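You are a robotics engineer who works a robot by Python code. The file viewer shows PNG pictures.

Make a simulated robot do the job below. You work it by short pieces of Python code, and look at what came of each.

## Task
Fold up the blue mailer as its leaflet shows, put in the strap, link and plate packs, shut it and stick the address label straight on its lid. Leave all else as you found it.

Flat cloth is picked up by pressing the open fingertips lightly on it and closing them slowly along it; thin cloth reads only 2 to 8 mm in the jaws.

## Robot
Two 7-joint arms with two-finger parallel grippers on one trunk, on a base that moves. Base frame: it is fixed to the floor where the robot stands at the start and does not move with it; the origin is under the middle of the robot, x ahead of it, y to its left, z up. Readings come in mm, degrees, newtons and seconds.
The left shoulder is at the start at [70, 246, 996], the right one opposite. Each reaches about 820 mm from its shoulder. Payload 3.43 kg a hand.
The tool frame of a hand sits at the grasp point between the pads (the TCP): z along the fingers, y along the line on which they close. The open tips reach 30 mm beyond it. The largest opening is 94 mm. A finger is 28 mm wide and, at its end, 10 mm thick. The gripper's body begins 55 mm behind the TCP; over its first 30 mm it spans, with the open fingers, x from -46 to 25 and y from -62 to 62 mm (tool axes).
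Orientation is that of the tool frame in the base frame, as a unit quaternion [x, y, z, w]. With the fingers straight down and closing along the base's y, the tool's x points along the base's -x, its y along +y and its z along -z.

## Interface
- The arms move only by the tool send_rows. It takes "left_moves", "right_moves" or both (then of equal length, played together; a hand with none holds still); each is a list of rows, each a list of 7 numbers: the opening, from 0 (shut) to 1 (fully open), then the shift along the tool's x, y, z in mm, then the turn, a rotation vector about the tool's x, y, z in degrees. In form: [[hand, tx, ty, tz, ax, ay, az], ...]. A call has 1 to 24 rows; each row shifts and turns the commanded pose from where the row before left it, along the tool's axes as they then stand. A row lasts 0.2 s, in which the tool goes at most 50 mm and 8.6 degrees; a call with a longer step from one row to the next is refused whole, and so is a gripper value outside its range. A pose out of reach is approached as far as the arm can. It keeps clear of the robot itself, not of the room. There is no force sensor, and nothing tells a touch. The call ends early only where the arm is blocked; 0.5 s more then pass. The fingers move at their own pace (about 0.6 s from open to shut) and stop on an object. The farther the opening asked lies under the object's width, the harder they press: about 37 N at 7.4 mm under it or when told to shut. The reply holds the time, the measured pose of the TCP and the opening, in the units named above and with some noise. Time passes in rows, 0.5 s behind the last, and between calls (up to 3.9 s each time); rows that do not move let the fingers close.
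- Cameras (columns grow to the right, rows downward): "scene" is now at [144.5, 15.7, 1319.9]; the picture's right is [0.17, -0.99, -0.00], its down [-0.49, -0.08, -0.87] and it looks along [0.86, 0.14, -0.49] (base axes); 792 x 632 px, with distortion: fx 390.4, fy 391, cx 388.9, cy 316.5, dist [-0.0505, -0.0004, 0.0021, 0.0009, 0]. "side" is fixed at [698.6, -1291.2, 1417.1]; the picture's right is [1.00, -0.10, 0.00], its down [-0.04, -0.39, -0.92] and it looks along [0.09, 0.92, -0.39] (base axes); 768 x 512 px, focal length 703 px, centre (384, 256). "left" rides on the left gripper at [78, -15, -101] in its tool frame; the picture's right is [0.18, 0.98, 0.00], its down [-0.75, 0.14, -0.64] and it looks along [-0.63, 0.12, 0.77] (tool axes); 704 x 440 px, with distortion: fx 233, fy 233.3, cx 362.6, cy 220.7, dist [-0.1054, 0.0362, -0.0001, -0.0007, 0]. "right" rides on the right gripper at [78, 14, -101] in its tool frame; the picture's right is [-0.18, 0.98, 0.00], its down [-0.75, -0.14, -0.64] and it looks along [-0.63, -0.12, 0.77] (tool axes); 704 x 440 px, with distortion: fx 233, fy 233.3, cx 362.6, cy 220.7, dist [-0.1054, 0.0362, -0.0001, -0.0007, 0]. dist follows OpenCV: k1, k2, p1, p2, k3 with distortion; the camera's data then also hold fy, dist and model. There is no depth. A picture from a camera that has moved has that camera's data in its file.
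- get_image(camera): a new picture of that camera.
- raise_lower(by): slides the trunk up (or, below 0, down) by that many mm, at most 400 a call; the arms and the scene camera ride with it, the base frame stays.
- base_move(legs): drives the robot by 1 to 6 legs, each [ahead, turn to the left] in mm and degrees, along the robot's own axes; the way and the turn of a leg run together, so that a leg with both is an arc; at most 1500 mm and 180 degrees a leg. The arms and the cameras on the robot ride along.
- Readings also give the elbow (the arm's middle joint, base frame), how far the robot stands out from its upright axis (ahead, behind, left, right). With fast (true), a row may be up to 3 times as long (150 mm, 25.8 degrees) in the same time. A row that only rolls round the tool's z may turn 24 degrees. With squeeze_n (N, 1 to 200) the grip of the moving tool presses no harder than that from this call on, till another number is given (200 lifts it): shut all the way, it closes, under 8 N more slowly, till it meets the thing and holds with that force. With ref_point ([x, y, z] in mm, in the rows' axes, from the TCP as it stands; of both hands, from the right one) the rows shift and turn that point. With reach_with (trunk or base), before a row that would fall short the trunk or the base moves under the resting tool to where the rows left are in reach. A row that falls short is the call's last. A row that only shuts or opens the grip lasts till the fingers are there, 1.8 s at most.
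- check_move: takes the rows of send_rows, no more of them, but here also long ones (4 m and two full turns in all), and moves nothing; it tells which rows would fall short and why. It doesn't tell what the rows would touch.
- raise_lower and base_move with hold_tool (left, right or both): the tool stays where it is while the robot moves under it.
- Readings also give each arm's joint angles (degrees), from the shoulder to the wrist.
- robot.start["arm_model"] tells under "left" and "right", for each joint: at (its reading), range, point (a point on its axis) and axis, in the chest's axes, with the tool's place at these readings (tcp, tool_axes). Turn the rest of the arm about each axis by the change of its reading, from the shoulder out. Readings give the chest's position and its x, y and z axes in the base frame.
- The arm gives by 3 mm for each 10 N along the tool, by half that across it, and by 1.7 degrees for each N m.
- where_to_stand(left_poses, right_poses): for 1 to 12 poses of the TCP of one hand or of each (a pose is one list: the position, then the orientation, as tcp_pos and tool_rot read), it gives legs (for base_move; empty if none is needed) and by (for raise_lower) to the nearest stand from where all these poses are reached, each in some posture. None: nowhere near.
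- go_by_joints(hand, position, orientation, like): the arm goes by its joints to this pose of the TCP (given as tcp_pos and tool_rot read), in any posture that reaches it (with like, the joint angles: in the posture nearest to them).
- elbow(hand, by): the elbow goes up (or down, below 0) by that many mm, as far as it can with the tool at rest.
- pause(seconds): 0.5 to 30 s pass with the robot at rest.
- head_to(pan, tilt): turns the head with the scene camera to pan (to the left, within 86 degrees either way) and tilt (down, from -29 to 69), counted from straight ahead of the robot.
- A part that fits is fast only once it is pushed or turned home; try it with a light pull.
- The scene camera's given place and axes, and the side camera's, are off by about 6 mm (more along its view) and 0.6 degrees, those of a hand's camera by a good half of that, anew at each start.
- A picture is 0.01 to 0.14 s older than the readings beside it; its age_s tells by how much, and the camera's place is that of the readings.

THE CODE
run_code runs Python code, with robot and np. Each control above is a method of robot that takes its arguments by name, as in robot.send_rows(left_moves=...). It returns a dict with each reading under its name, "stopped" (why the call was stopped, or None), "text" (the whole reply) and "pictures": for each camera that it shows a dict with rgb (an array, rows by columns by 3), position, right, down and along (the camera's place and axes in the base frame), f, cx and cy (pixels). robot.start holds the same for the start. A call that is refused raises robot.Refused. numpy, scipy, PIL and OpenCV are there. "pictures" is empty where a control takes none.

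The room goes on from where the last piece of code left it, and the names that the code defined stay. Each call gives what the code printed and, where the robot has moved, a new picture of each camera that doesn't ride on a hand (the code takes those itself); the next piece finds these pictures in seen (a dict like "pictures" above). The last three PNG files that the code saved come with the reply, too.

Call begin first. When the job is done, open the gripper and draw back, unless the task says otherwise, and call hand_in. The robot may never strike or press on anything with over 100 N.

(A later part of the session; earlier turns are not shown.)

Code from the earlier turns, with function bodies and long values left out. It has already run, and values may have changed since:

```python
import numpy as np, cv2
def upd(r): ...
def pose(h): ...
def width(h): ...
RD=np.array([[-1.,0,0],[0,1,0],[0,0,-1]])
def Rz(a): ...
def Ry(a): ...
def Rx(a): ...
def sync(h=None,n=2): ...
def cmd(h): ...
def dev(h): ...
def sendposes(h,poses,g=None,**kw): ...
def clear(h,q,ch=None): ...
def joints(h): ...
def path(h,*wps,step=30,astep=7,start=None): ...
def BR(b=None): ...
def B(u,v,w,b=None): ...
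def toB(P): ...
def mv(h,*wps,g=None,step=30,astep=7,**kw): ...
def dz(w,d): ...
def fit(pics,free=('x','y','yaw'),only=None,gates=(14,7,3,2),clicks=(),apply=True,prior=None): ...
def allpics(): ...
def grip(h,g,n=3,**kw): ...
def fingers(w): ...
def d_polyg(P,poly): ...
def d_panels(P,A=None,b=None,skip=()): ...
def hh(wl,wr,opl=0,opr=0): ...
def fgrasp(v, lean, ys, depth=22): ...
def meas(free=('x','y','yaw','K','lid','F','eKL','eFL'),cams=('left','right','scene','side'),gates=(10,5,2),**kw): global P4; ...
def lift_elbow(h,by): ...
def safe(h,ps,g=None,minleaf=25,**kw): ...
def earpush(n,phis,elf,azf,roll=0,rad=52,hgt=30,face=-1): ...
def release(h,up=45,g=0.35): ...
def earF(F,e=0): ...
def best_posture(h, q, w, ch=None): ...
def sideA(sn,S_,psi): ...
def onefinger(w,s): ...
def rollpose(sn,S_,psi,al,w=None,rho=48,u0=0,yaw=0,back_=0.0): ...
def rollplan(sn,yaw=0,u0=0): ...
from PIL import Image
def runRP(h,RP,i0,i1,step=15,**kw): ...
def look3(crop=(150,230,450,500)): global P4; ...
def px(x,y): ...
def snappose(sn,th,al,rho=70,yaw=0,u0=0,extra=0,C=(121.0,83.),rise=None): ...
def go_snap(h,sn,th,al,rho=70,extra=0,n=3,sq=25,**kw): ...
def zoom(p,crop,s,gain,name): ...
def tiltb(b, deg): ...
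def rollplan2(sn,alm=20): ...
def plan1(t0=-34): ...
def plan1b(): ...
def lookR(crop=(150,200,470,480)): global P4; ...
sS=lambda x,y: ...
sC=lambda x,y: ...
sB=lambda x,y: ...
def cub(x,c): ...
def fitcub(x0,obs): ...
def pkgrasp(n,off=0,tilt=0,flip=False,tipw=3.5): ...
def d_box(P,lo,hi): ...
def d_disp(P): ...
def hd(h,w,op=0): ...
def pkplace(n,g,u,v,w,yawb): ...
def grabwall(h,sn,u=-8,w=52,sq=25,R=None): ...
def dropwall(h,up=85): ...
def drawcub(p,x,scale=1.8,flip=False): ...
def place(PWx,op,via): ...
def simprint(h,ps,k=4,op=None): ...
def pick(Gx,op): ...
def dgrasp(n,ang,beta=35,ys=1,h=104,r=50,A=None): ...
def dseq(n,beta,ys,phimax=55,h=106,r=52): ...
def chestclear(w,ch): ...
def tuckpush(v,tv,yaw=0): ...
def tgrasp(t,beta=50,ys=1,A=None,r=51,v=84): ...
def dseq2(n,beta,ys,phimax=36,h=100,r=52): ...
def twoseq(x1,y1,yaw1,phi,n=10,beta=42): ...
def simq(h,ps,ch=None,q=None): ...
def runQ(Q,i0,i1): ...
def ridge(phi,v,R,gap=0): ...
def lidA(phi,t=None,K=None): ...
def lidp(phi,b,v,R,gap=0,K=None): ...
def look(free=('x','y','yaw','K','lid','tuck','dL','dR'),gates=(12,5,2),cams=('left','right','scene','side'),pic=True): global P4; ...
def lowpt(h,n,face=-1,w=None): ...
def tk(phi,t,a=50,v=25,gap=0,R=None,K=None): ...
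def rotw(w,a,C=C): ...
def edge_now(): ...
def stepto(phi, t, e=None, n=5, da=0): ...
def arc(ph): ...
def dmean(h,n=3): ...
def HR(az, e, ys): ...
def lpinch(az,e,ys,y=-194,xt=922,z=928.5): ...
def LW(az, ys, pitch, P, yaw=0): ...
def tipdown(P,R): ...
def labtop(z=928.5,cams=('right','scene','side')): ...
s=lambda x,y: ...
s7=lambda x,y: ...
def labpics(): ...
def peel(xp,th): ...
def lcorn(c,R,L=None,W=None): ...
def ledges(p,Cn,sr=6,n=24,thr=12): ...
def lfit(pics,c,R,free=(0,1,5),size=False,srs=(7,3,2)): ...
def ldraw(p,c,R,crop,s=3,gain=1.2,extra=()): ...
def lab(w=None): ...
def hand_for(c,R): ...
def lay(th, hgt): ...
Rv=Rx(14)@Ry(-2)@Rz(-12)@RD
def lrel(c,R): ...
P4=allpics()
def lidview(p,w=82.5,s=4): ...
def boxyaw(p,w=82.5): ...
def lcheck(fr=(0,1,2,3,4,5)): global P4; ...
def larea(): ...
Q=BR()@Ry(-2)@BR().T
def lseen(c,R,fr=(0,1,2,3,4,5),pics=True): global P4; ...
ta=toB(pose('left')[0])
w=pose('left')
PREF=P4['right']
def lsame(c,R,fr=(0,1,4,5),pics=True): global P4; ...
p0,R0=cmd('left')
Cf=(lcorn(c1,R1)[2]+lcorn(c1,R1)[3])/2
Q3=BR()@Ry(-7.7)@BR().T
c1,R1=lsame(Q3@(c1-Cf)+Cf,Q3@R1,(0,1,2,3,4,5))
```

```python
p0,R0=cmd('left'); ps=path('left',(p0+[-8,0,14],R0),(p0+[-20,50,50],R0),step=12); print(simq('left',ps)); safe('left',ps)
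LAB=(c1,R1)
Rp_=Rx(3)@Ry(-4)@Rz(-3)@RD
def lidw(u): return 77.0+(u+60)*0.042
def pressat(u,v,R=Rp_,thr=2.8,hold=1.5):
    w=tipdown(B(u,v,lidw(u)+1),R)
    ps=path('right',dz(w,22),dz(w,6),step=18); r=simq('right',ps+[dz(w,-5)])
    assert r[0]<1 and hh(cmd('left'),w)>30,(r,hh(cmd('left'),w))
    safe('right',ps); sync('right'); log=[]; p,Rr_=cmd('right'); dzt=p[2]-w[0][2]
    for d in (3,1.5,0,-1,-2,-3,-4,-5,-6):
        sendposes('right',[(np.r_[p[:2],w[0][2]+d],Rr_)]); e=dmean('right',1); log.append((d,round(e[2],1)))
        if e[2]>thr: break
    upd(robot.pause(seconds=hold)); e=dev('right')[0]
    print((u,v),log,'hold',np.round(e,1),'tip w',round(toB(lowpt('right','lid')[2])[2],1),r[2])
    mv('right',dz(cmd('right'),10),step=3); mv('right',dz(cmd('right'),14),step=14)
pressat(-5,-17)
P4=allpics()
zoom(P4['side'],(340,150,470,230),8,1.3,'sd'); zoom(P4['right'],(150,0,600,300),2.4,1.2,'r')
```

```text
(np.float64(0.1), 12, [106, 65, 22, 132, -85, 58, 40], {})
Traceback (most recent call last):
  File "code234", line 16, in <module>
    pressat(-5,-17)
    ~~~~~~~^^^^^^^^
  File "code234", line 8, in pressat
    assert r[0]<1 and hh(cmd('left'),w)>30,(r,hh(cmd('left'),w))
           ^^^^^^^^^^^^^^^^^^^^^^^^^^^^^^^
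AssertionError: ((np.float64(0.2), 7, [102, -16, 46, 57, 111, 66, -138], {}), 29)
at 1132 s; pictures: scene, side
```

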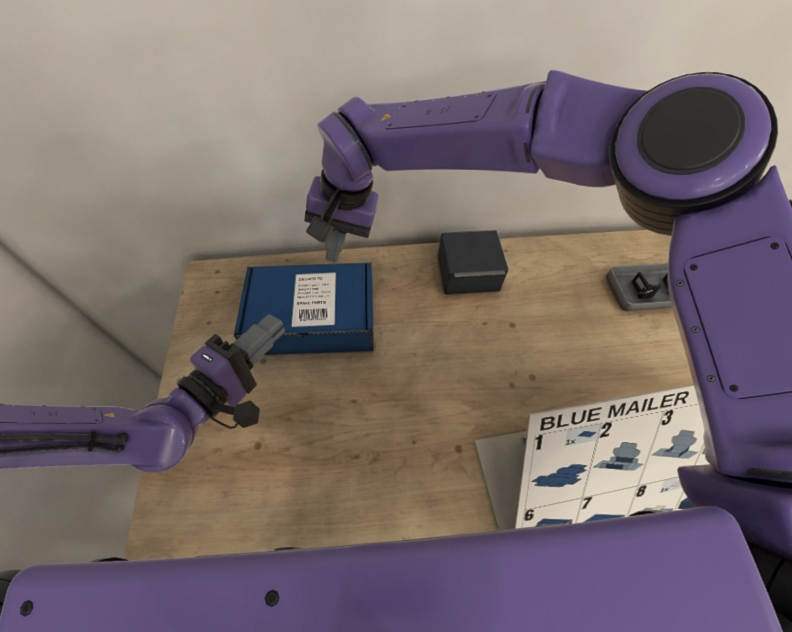

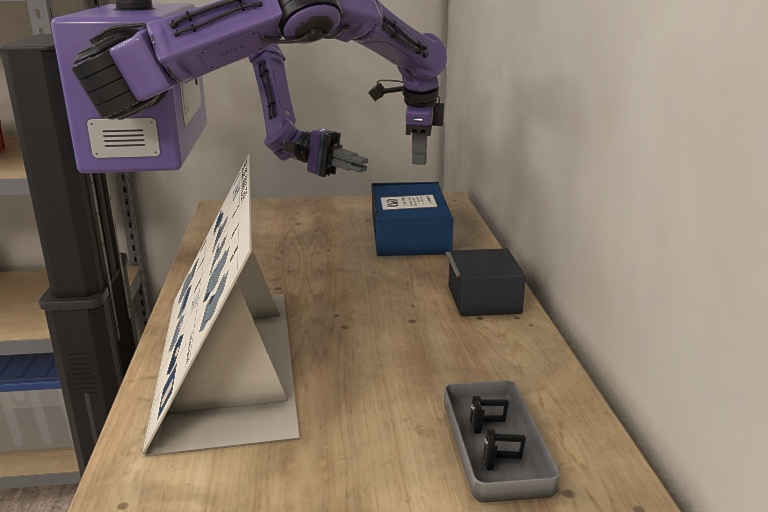

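```python
ps=path('left',(np.array([840,310,1020.]),HR(-15,12,-1)),step=25); print(simq('left',ps)); safe('left',ps)
Rp_=Rx(7)@Ry(-6)@Rz(-3)@RD
pressat(-5,-17,Rp_)
P4=allpics()
zoom(P4['side'],(340,150,470,230),8,1.3,'sd'); zoom(P4['right'],(150,0,600,300),2.4,1.2,'r')
```

```text
(np.float64(0.0), 12, [128, 81, 10, 130, -62, 49, 27], {})
(-5, -17) [(3, np.float64(-0.2)), (1.5, np.float64(-0.3)), (0, np.float64(0.7)), (-1, np.float64(0.7)), (-2, np.float64(1.7)), (-3, np.float64(2.3)), (-4, np.float64(3.0))] hold [-0.3  1.4  3. ] tip w 79.4 [105, -12, 47, 63, 111, 59, -133]
at 1147 s; pictures: scene, side, sd.png, r.png
```

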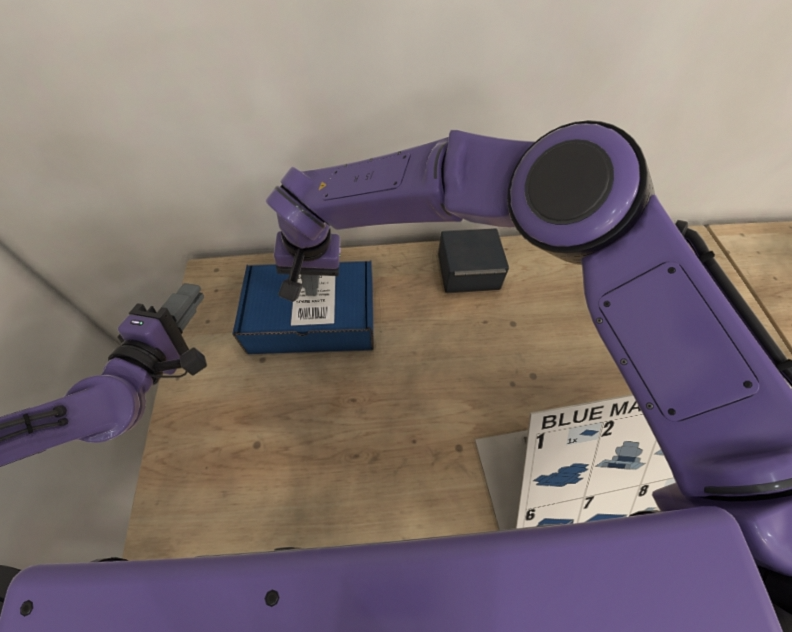

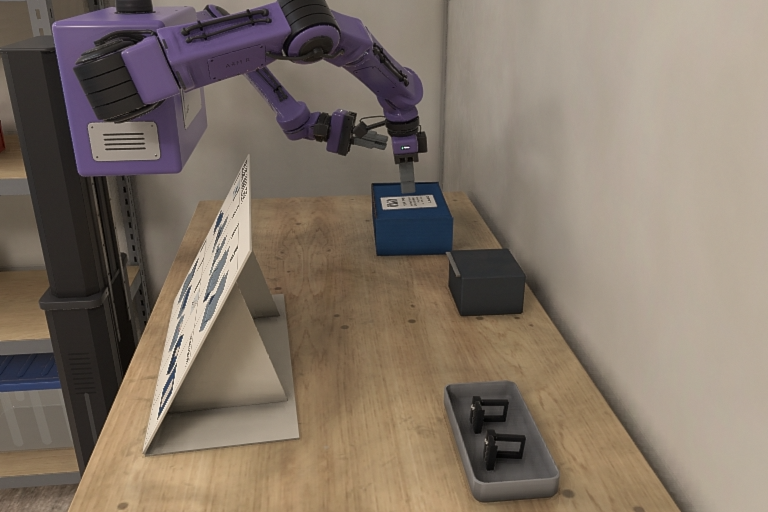

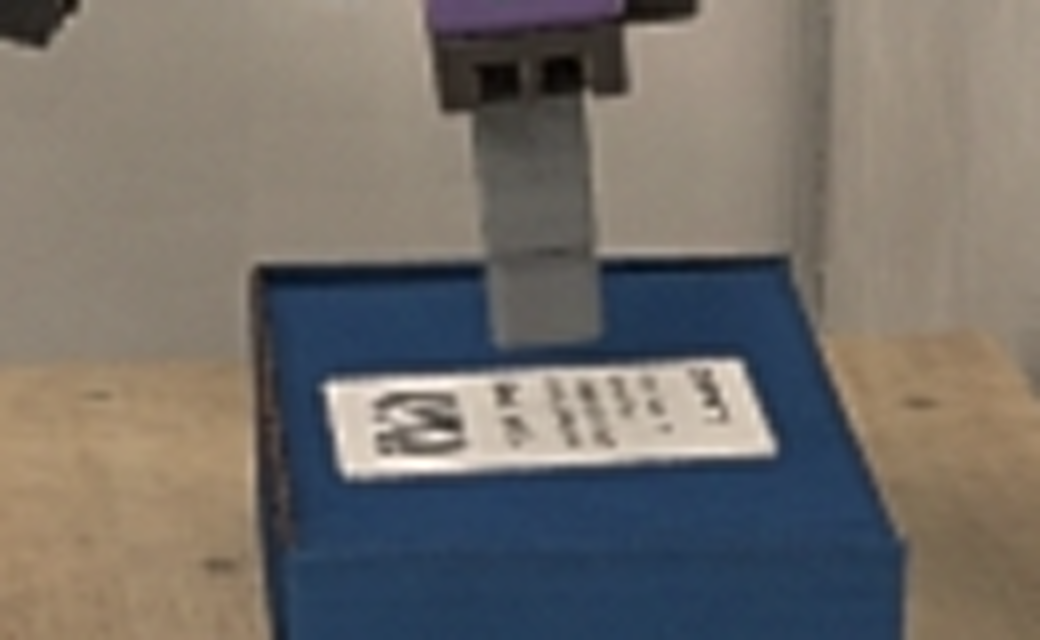

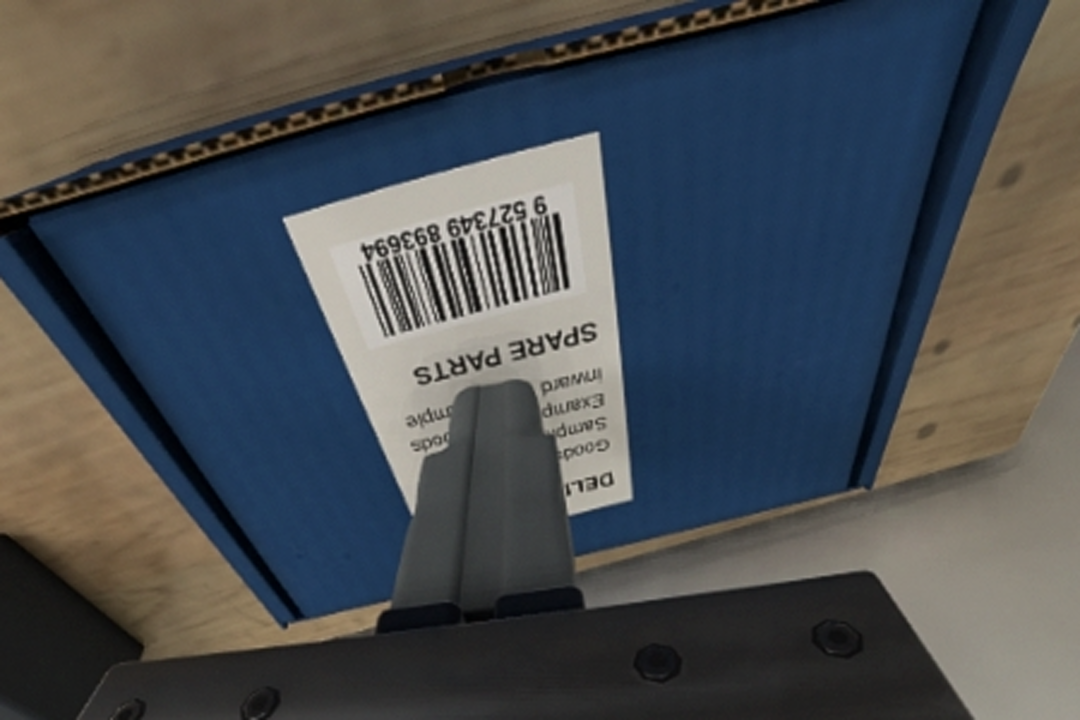

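```python
for (u,v) in ((-34,-36),(-34,13),(9,-8)):
    pressat(u,v,Rp_,thr=3.0)
Rq=Rx(12)@Ry(-9)@Rz(-3)@RD
for (u,v) in ((50,13),(50,-36)):
    pressat(u,v,Rq,thr=3.0)
ps=path('right',dz(cmd('right'),30),(B(5,-95,205),Rv)); print(simq('right',ps)); safe('right',ps); sync('right')
P4=allpics()
fit([P4[c] for c in P4],free=('x','y','yaw'),gates=(6,3,2),apply=False)
c2,R2=lfit([P4['right']],*LAB,(0,1,2,3,4,5)); print(lrel(c2,R2)); print(boxyaw(P4['right']))
Image.fromarray(np.clip(lidview(P4['right'])*1.5,0,255).astype('u1')).save('t.png')
zoom(P4['side'],(340,150,470,270),7,1.3,'sd')
```

```text
(-34, -36) [(3, np.float64(1.2)), (1.5, np.float64(0.9)), (0, np.float64(-1.0)), (-1, np.float64(-0.0)), (-2, np.float64(0.5)), (-3, np.float64(1.5)), (-4, np.float64(1.7)), (-5, np.float64(2.6)), (-6, np.float64(3.5))] hold [0.5 0.5 3.5] tip w 76.5 [109, -8, 47, 76, 109, 53, -125]
(-34, 13) [(3, np.float64(-0.3)), (1.5, np.float64(0.9)), (0, np.float64(-0.4)), (-1, np.float64(0.8)), (-2, np.float64(1.5)), (-3, np.float64(2.3)), (-4, np.float64(3.4))] hold [0.1 0.2 3.4] tip w 78.4 [105, -16, 48, 64, 110, 58, -127]
(9, -8) [(3, np.float64(-0.3)), (1.5, np.float64(-1.0)), (0, np.float64(-1.8)), (-1, np.float64(0.1)), (-2, np.float64(0.8)), (-3, np.float64(2.4)), (-4, np.float64(3.2))] hold [1.2 1.2 3.2] tip w 80.1 [101, -14, 48, 56, 110, 62, -137]
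(50, 13) [(3, np.float64(-0.5)), (1.5, np.float64(-0.7)), (0, np.float64(-1.0)), (-1, np.float64(-1.5)), (-2, np.float64(-0.9)), (-3, np.float64(0.7)), (-4, np.float64(1.5)), (-5, np.float64(2.3)), (-6, np.float64(3.3))] hold [-1.9 -3.8  3.3] tip w 79.9 [95, -17, 50, 42, 111, 61, -144]
(50, -36) [(3, np.float64(0.6)), (1.5, np.float64(0.4)), (0, np.float64(1.4)), (-1, np.float64(2.4)), (-2, np.float64(2.2)), (-3, np.float64(3.3))] hold [1.1 1.6 3.3] tip w 82.9 [99, -7, 50, 57, 109, 56, -139]
(np.float64(0.0), 19, [115, 8, 53, 78, 115, 63, -135], {})
fit {'x': (899.7, 0.1), 'y': (142.6, 0.1), 'yaw': (-2.9, 0.0)} n [(700, 700), (417, 700), (413, 700), (357, 509)] rms 0.56
lfit [ 0.1  0.6  0.1  0.3  0.3 -0.1] [[24, 24, 24, 24]] med 0.02
('centre', array([ -4.7, -17.2,  82.8]), 'yaw', 0.74, 'pitch', -2.3, 'roll', -0.7, 'corners', [[-61.4, 20.0, 80.1], [-60.5, -55.8, 81.0], [51.9, -54.4, 85.5], [51.0, 21.4, 84.6]])
{'L': (np.float64(120.2), np.float64(0.22), 46), 'R': (np.float64(-122.5), np.float64(0.11), 63)}
at 1218 s; pictures: scene, side, t.png, sd.png
```

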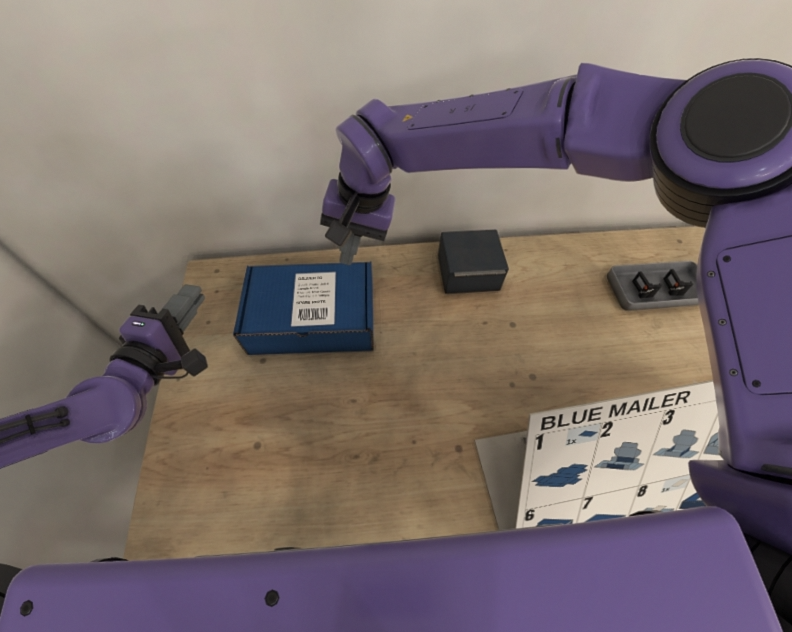

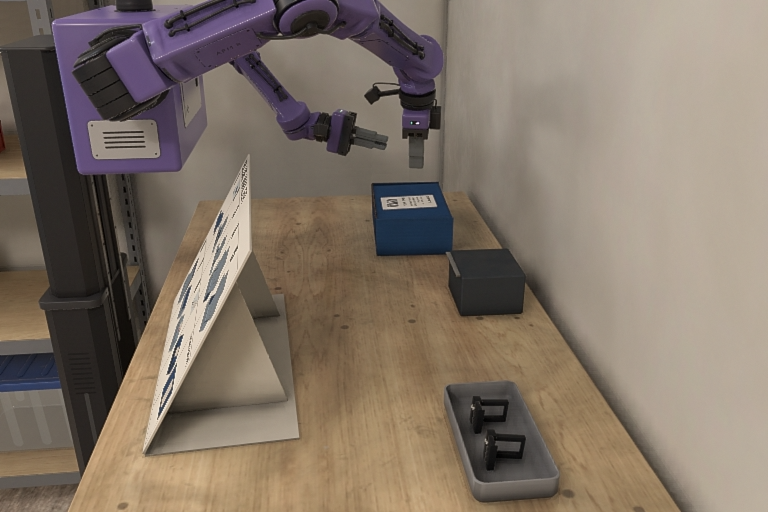

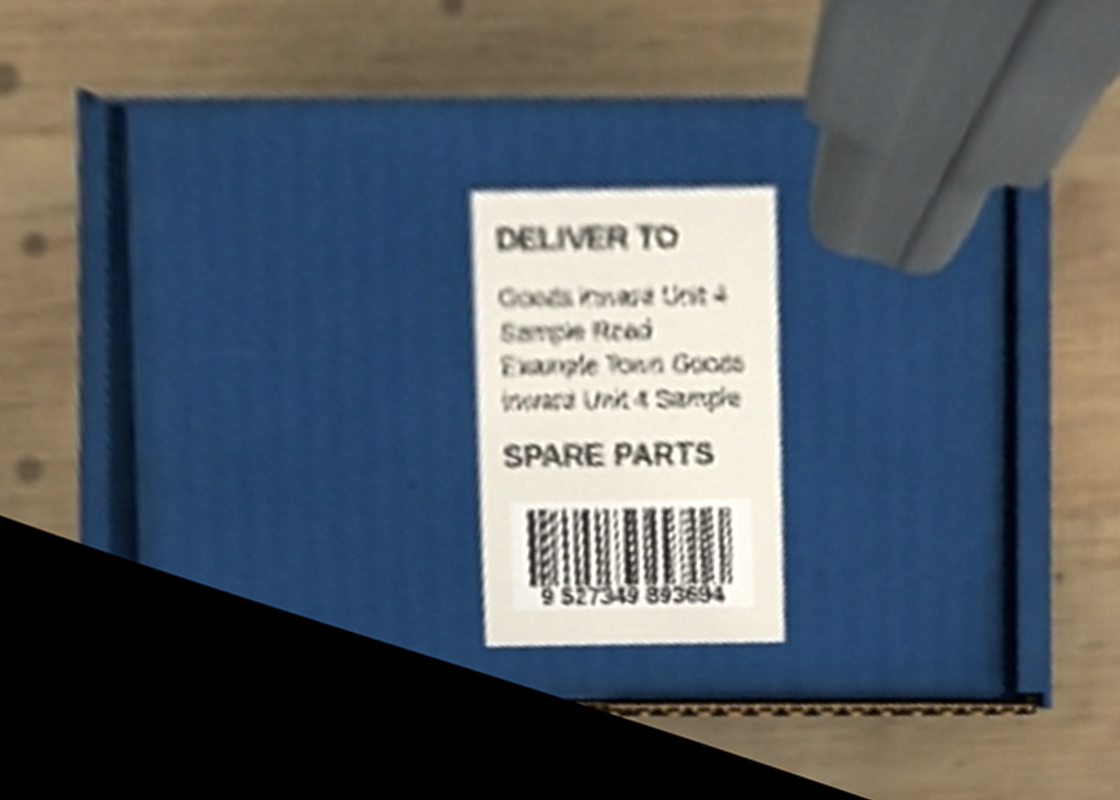

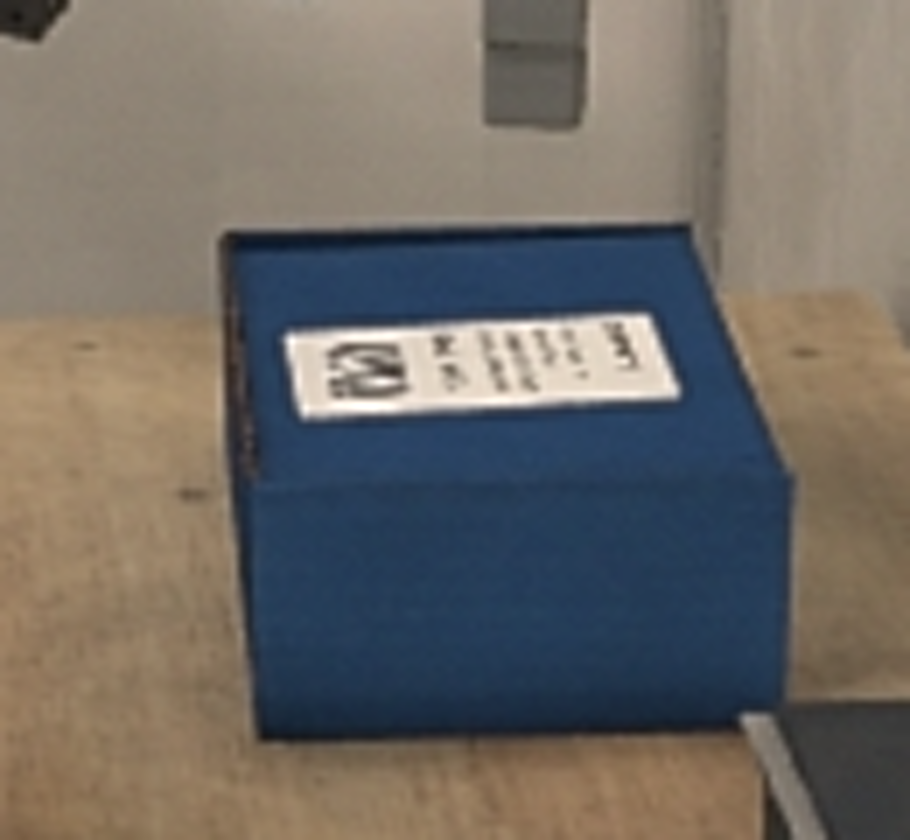

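```python
Rf=Rx(3)@Ry(-1)@Rz(-3)@RD
w=tipdown(B(-4,-13,lidw(-4)+1),Rf)
ps=path('right',dz(w,30),dz(w,6),step=20); print(simq('right',ps+[dz(w,-6)]))
safe('right',ps); sync('right'); p,Rr_=cmd('right'); log=[]
for d in (2,0,-1.5,-3,-4,-5,-6):
    sendposes('right',[(np.r_[p[:2],w[0][2]+d],Rr_)]); e=dmean('right',1); log.append((d,round(float(e[2]),1)))
    if e[2]>4.2: break
upd(robot.pause(seconds=3)); print(log,dev('right')[0])
mv('right',dz(cmd('right'),10),step=3)
mv('right',dz(cmd('right'),40),(B(5,-95,205),Rv),step=20); sync('right')
P4=allpics()
c2,R2=lfit([P4['right']],*LAB,(0,1,2,3,4,5)); print(lrel(c2,R2)); print(boxyaw(P4['right']))
zoom(P4['right'],(150,0,650,330),2.2,1.3,'r'); zoom(P4['left'],(300,0,704,330),2.4,1.3,'l')
```

```text
(np.float64(0.2), 6, [100, -17, 46, 50, 112, 71, -144], {})
[(2, -0.3), (0, -0.8), (-1.5, 0.3), (-3, 1.7), (-4, 2.9), (-5, 3.8), (-6, 4.7)] [-0.2  1.   4.7]
lfit [-0.3 -0.1  0.7  0.3  0.2  0. ] [[24, 24, 24, 24]] med 0.02
('centre', array([ -5.2, -17.9,  83.5]), 'yaw', 0.85, 'pitch', -2.4, 'roll', -0.7, 'corners', [[-61.9, 19.2, 80.6], [-60.8, -56.6, 81.5], [51.6, -55.0, 86.3], [50.5, 20.8, 85.4]])
{'L': (np.float64(120.0), np.float64(0.32), 53), 'R': (np.float64(-123.4), np.float64(0.21), 62)}
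at 1235 s; pictures: scene, side, r.png, l.png
```

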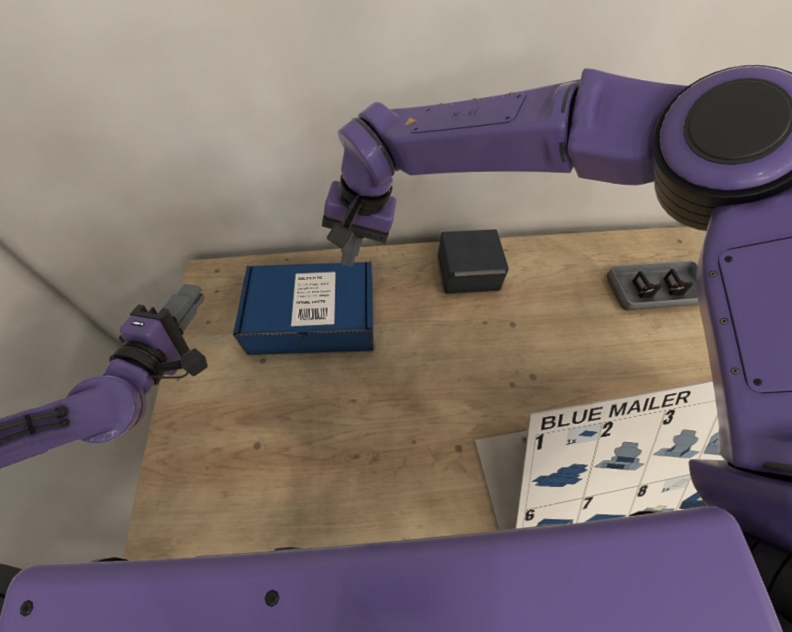

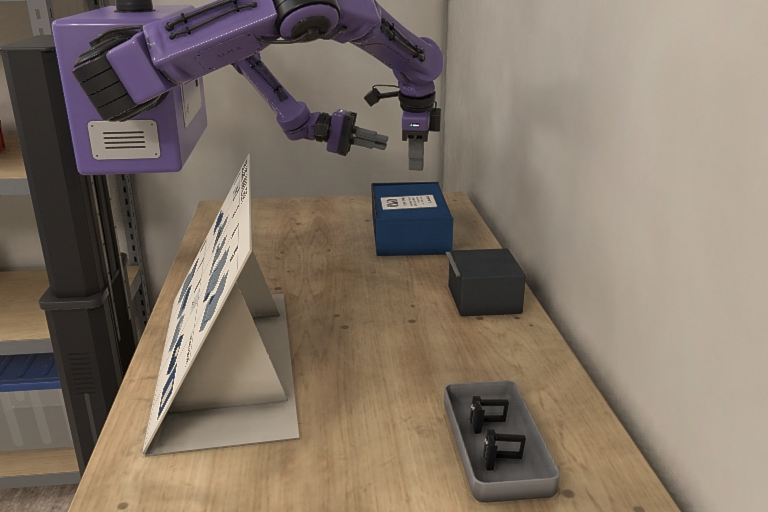

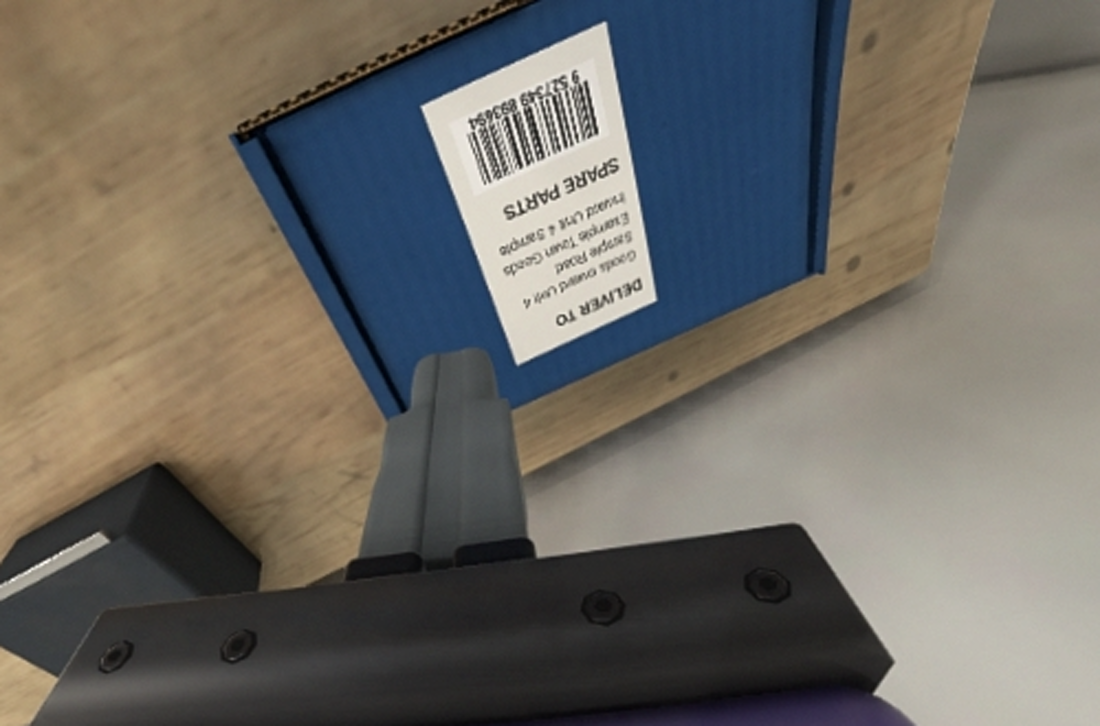

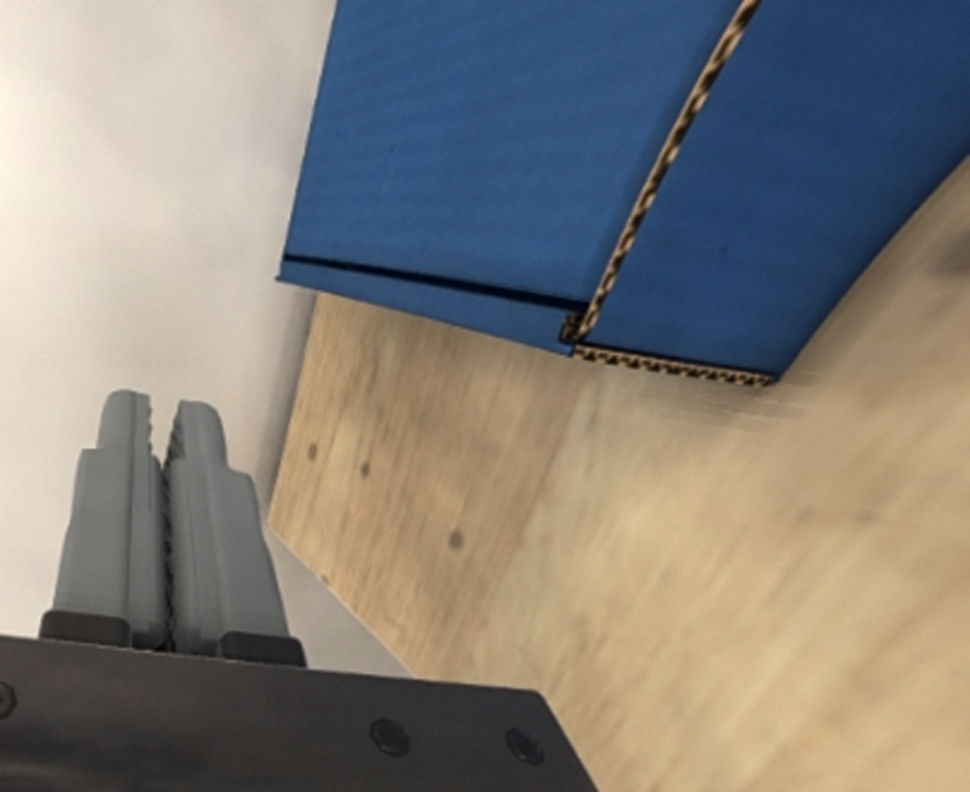

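```python
psr=path('right',dz(cmd('right'),50),(np.array([850,-130,1150.]),Rx(10)@Rz(-25)@RD),step=25); print(simq('right',psr))
psl=path('left',(np.array([860,400,1100.]),HR(0,25,-1)),step=25); print(simq('left',psl))
safe('right',psr); safe('left',psl)
grip('right',1.0,n=4); grip('left',1.0,n=4)
upd(robot.pause(seconds=15))
print(width('left'),width('right'),clear('left',joints('left')),clear('right',joints('right')))
P4=allpics()
a=robot.start['pictures']['side']['rgb']; b=P4['side']['rgb']
Image.fromarray(np.vstack([a[120:,:],b[120:,:]])).save('cmp.png')
d=np.abs(a.astype(float)/a.mean()-b.astype(float)/b.mean()).mean(2); Image.fromarray(np.clip(d*400,0,255).astype('u1')).save('diff.png')
zoom(P4['scene'],(210,230,400,380),5,1.4,'s')
```

```text
(np.float64(0.0), 31, [138, 35, 44, 101, 112, 77, -135], {})
(np.float64(0.2), 10, [115, 103, 52, 133, 11, 43, -37], {})
93.8 94.1 {'leaf': 396, 'shelf': 185, 'wallL': 158, 'wallB': 269, 'table': 218, 'disp': 502} {'leaf': 145, 'shelf': 567, 'wallL': 849, 'wallB': 191, 'table': 341, 'disp': 267}
at 1258 s; pictures: scene, side, cmp.png, diff.png, s.png
```

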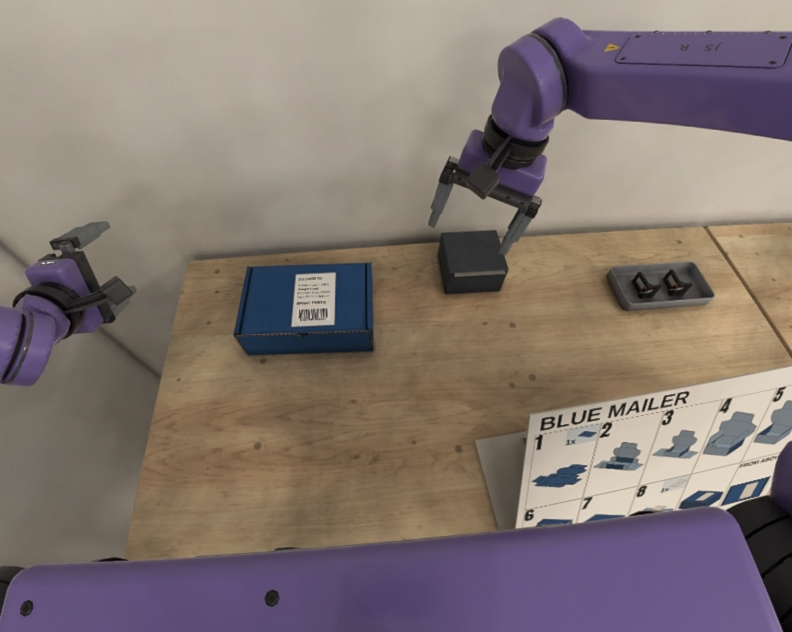

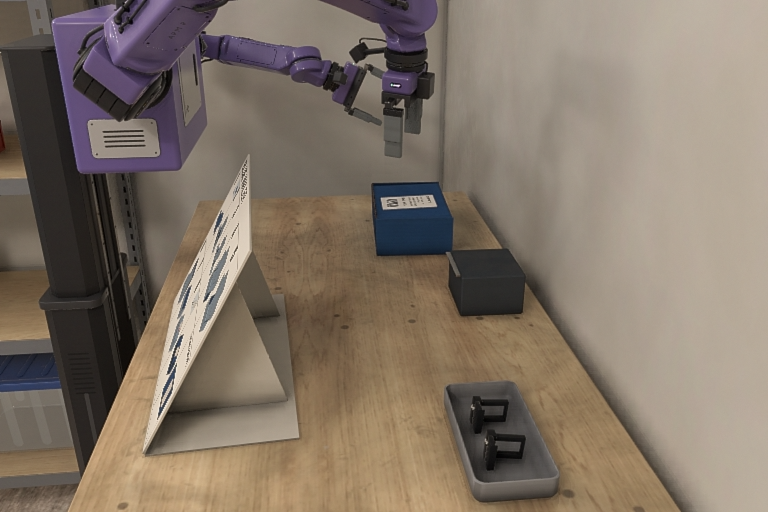

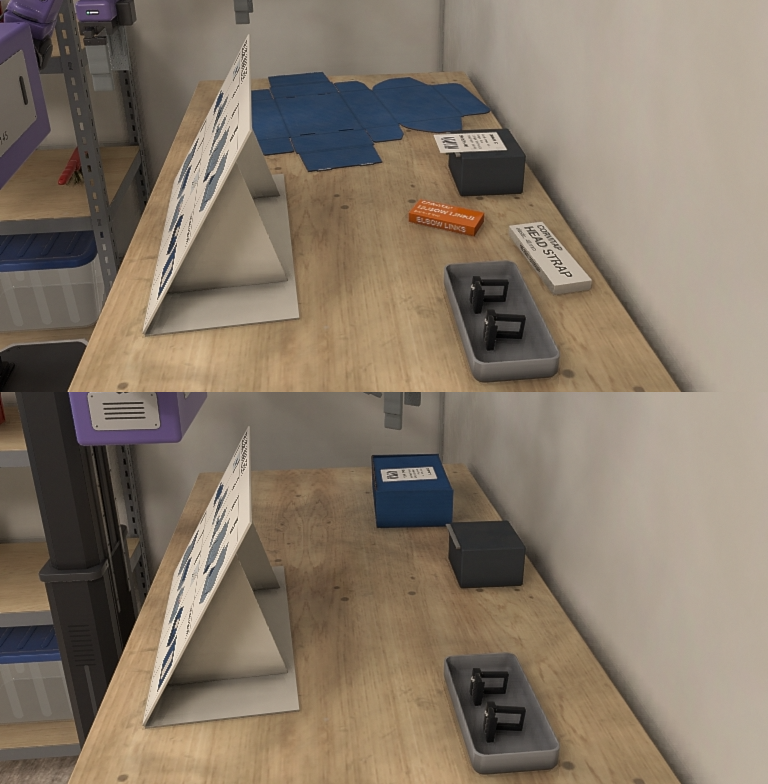

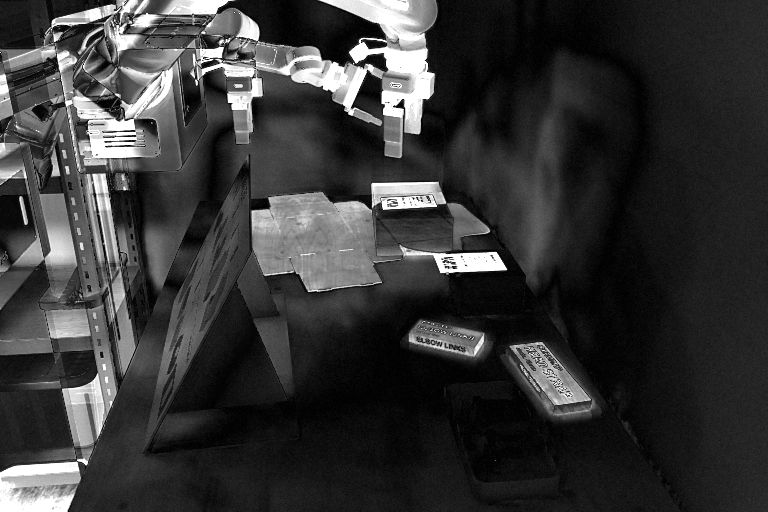

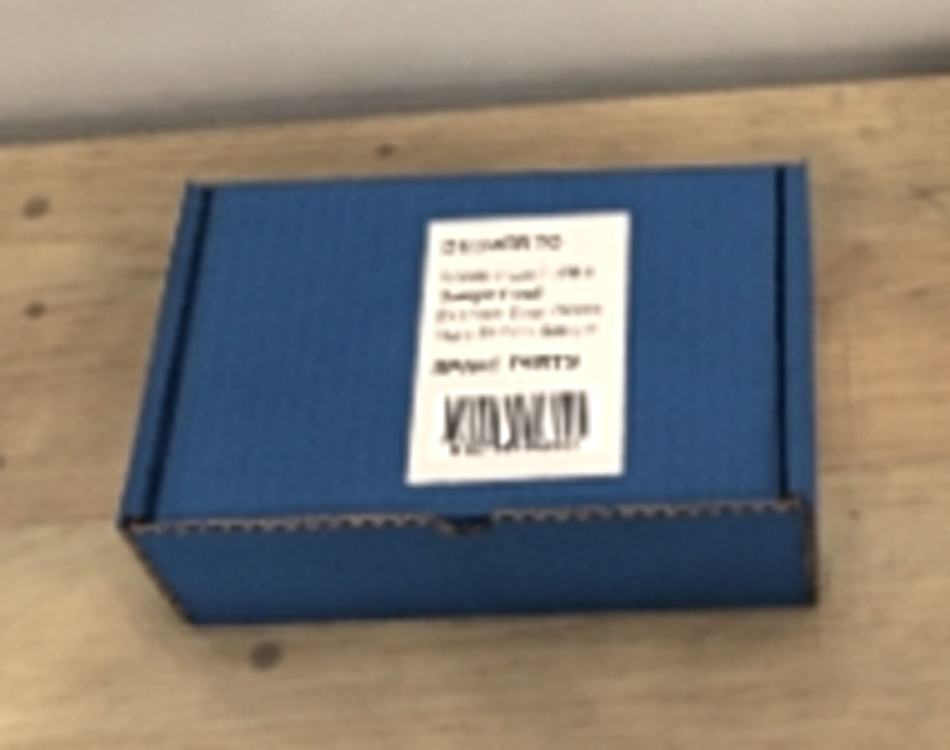

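Request:
hand_in()

```text
Handed in.
```

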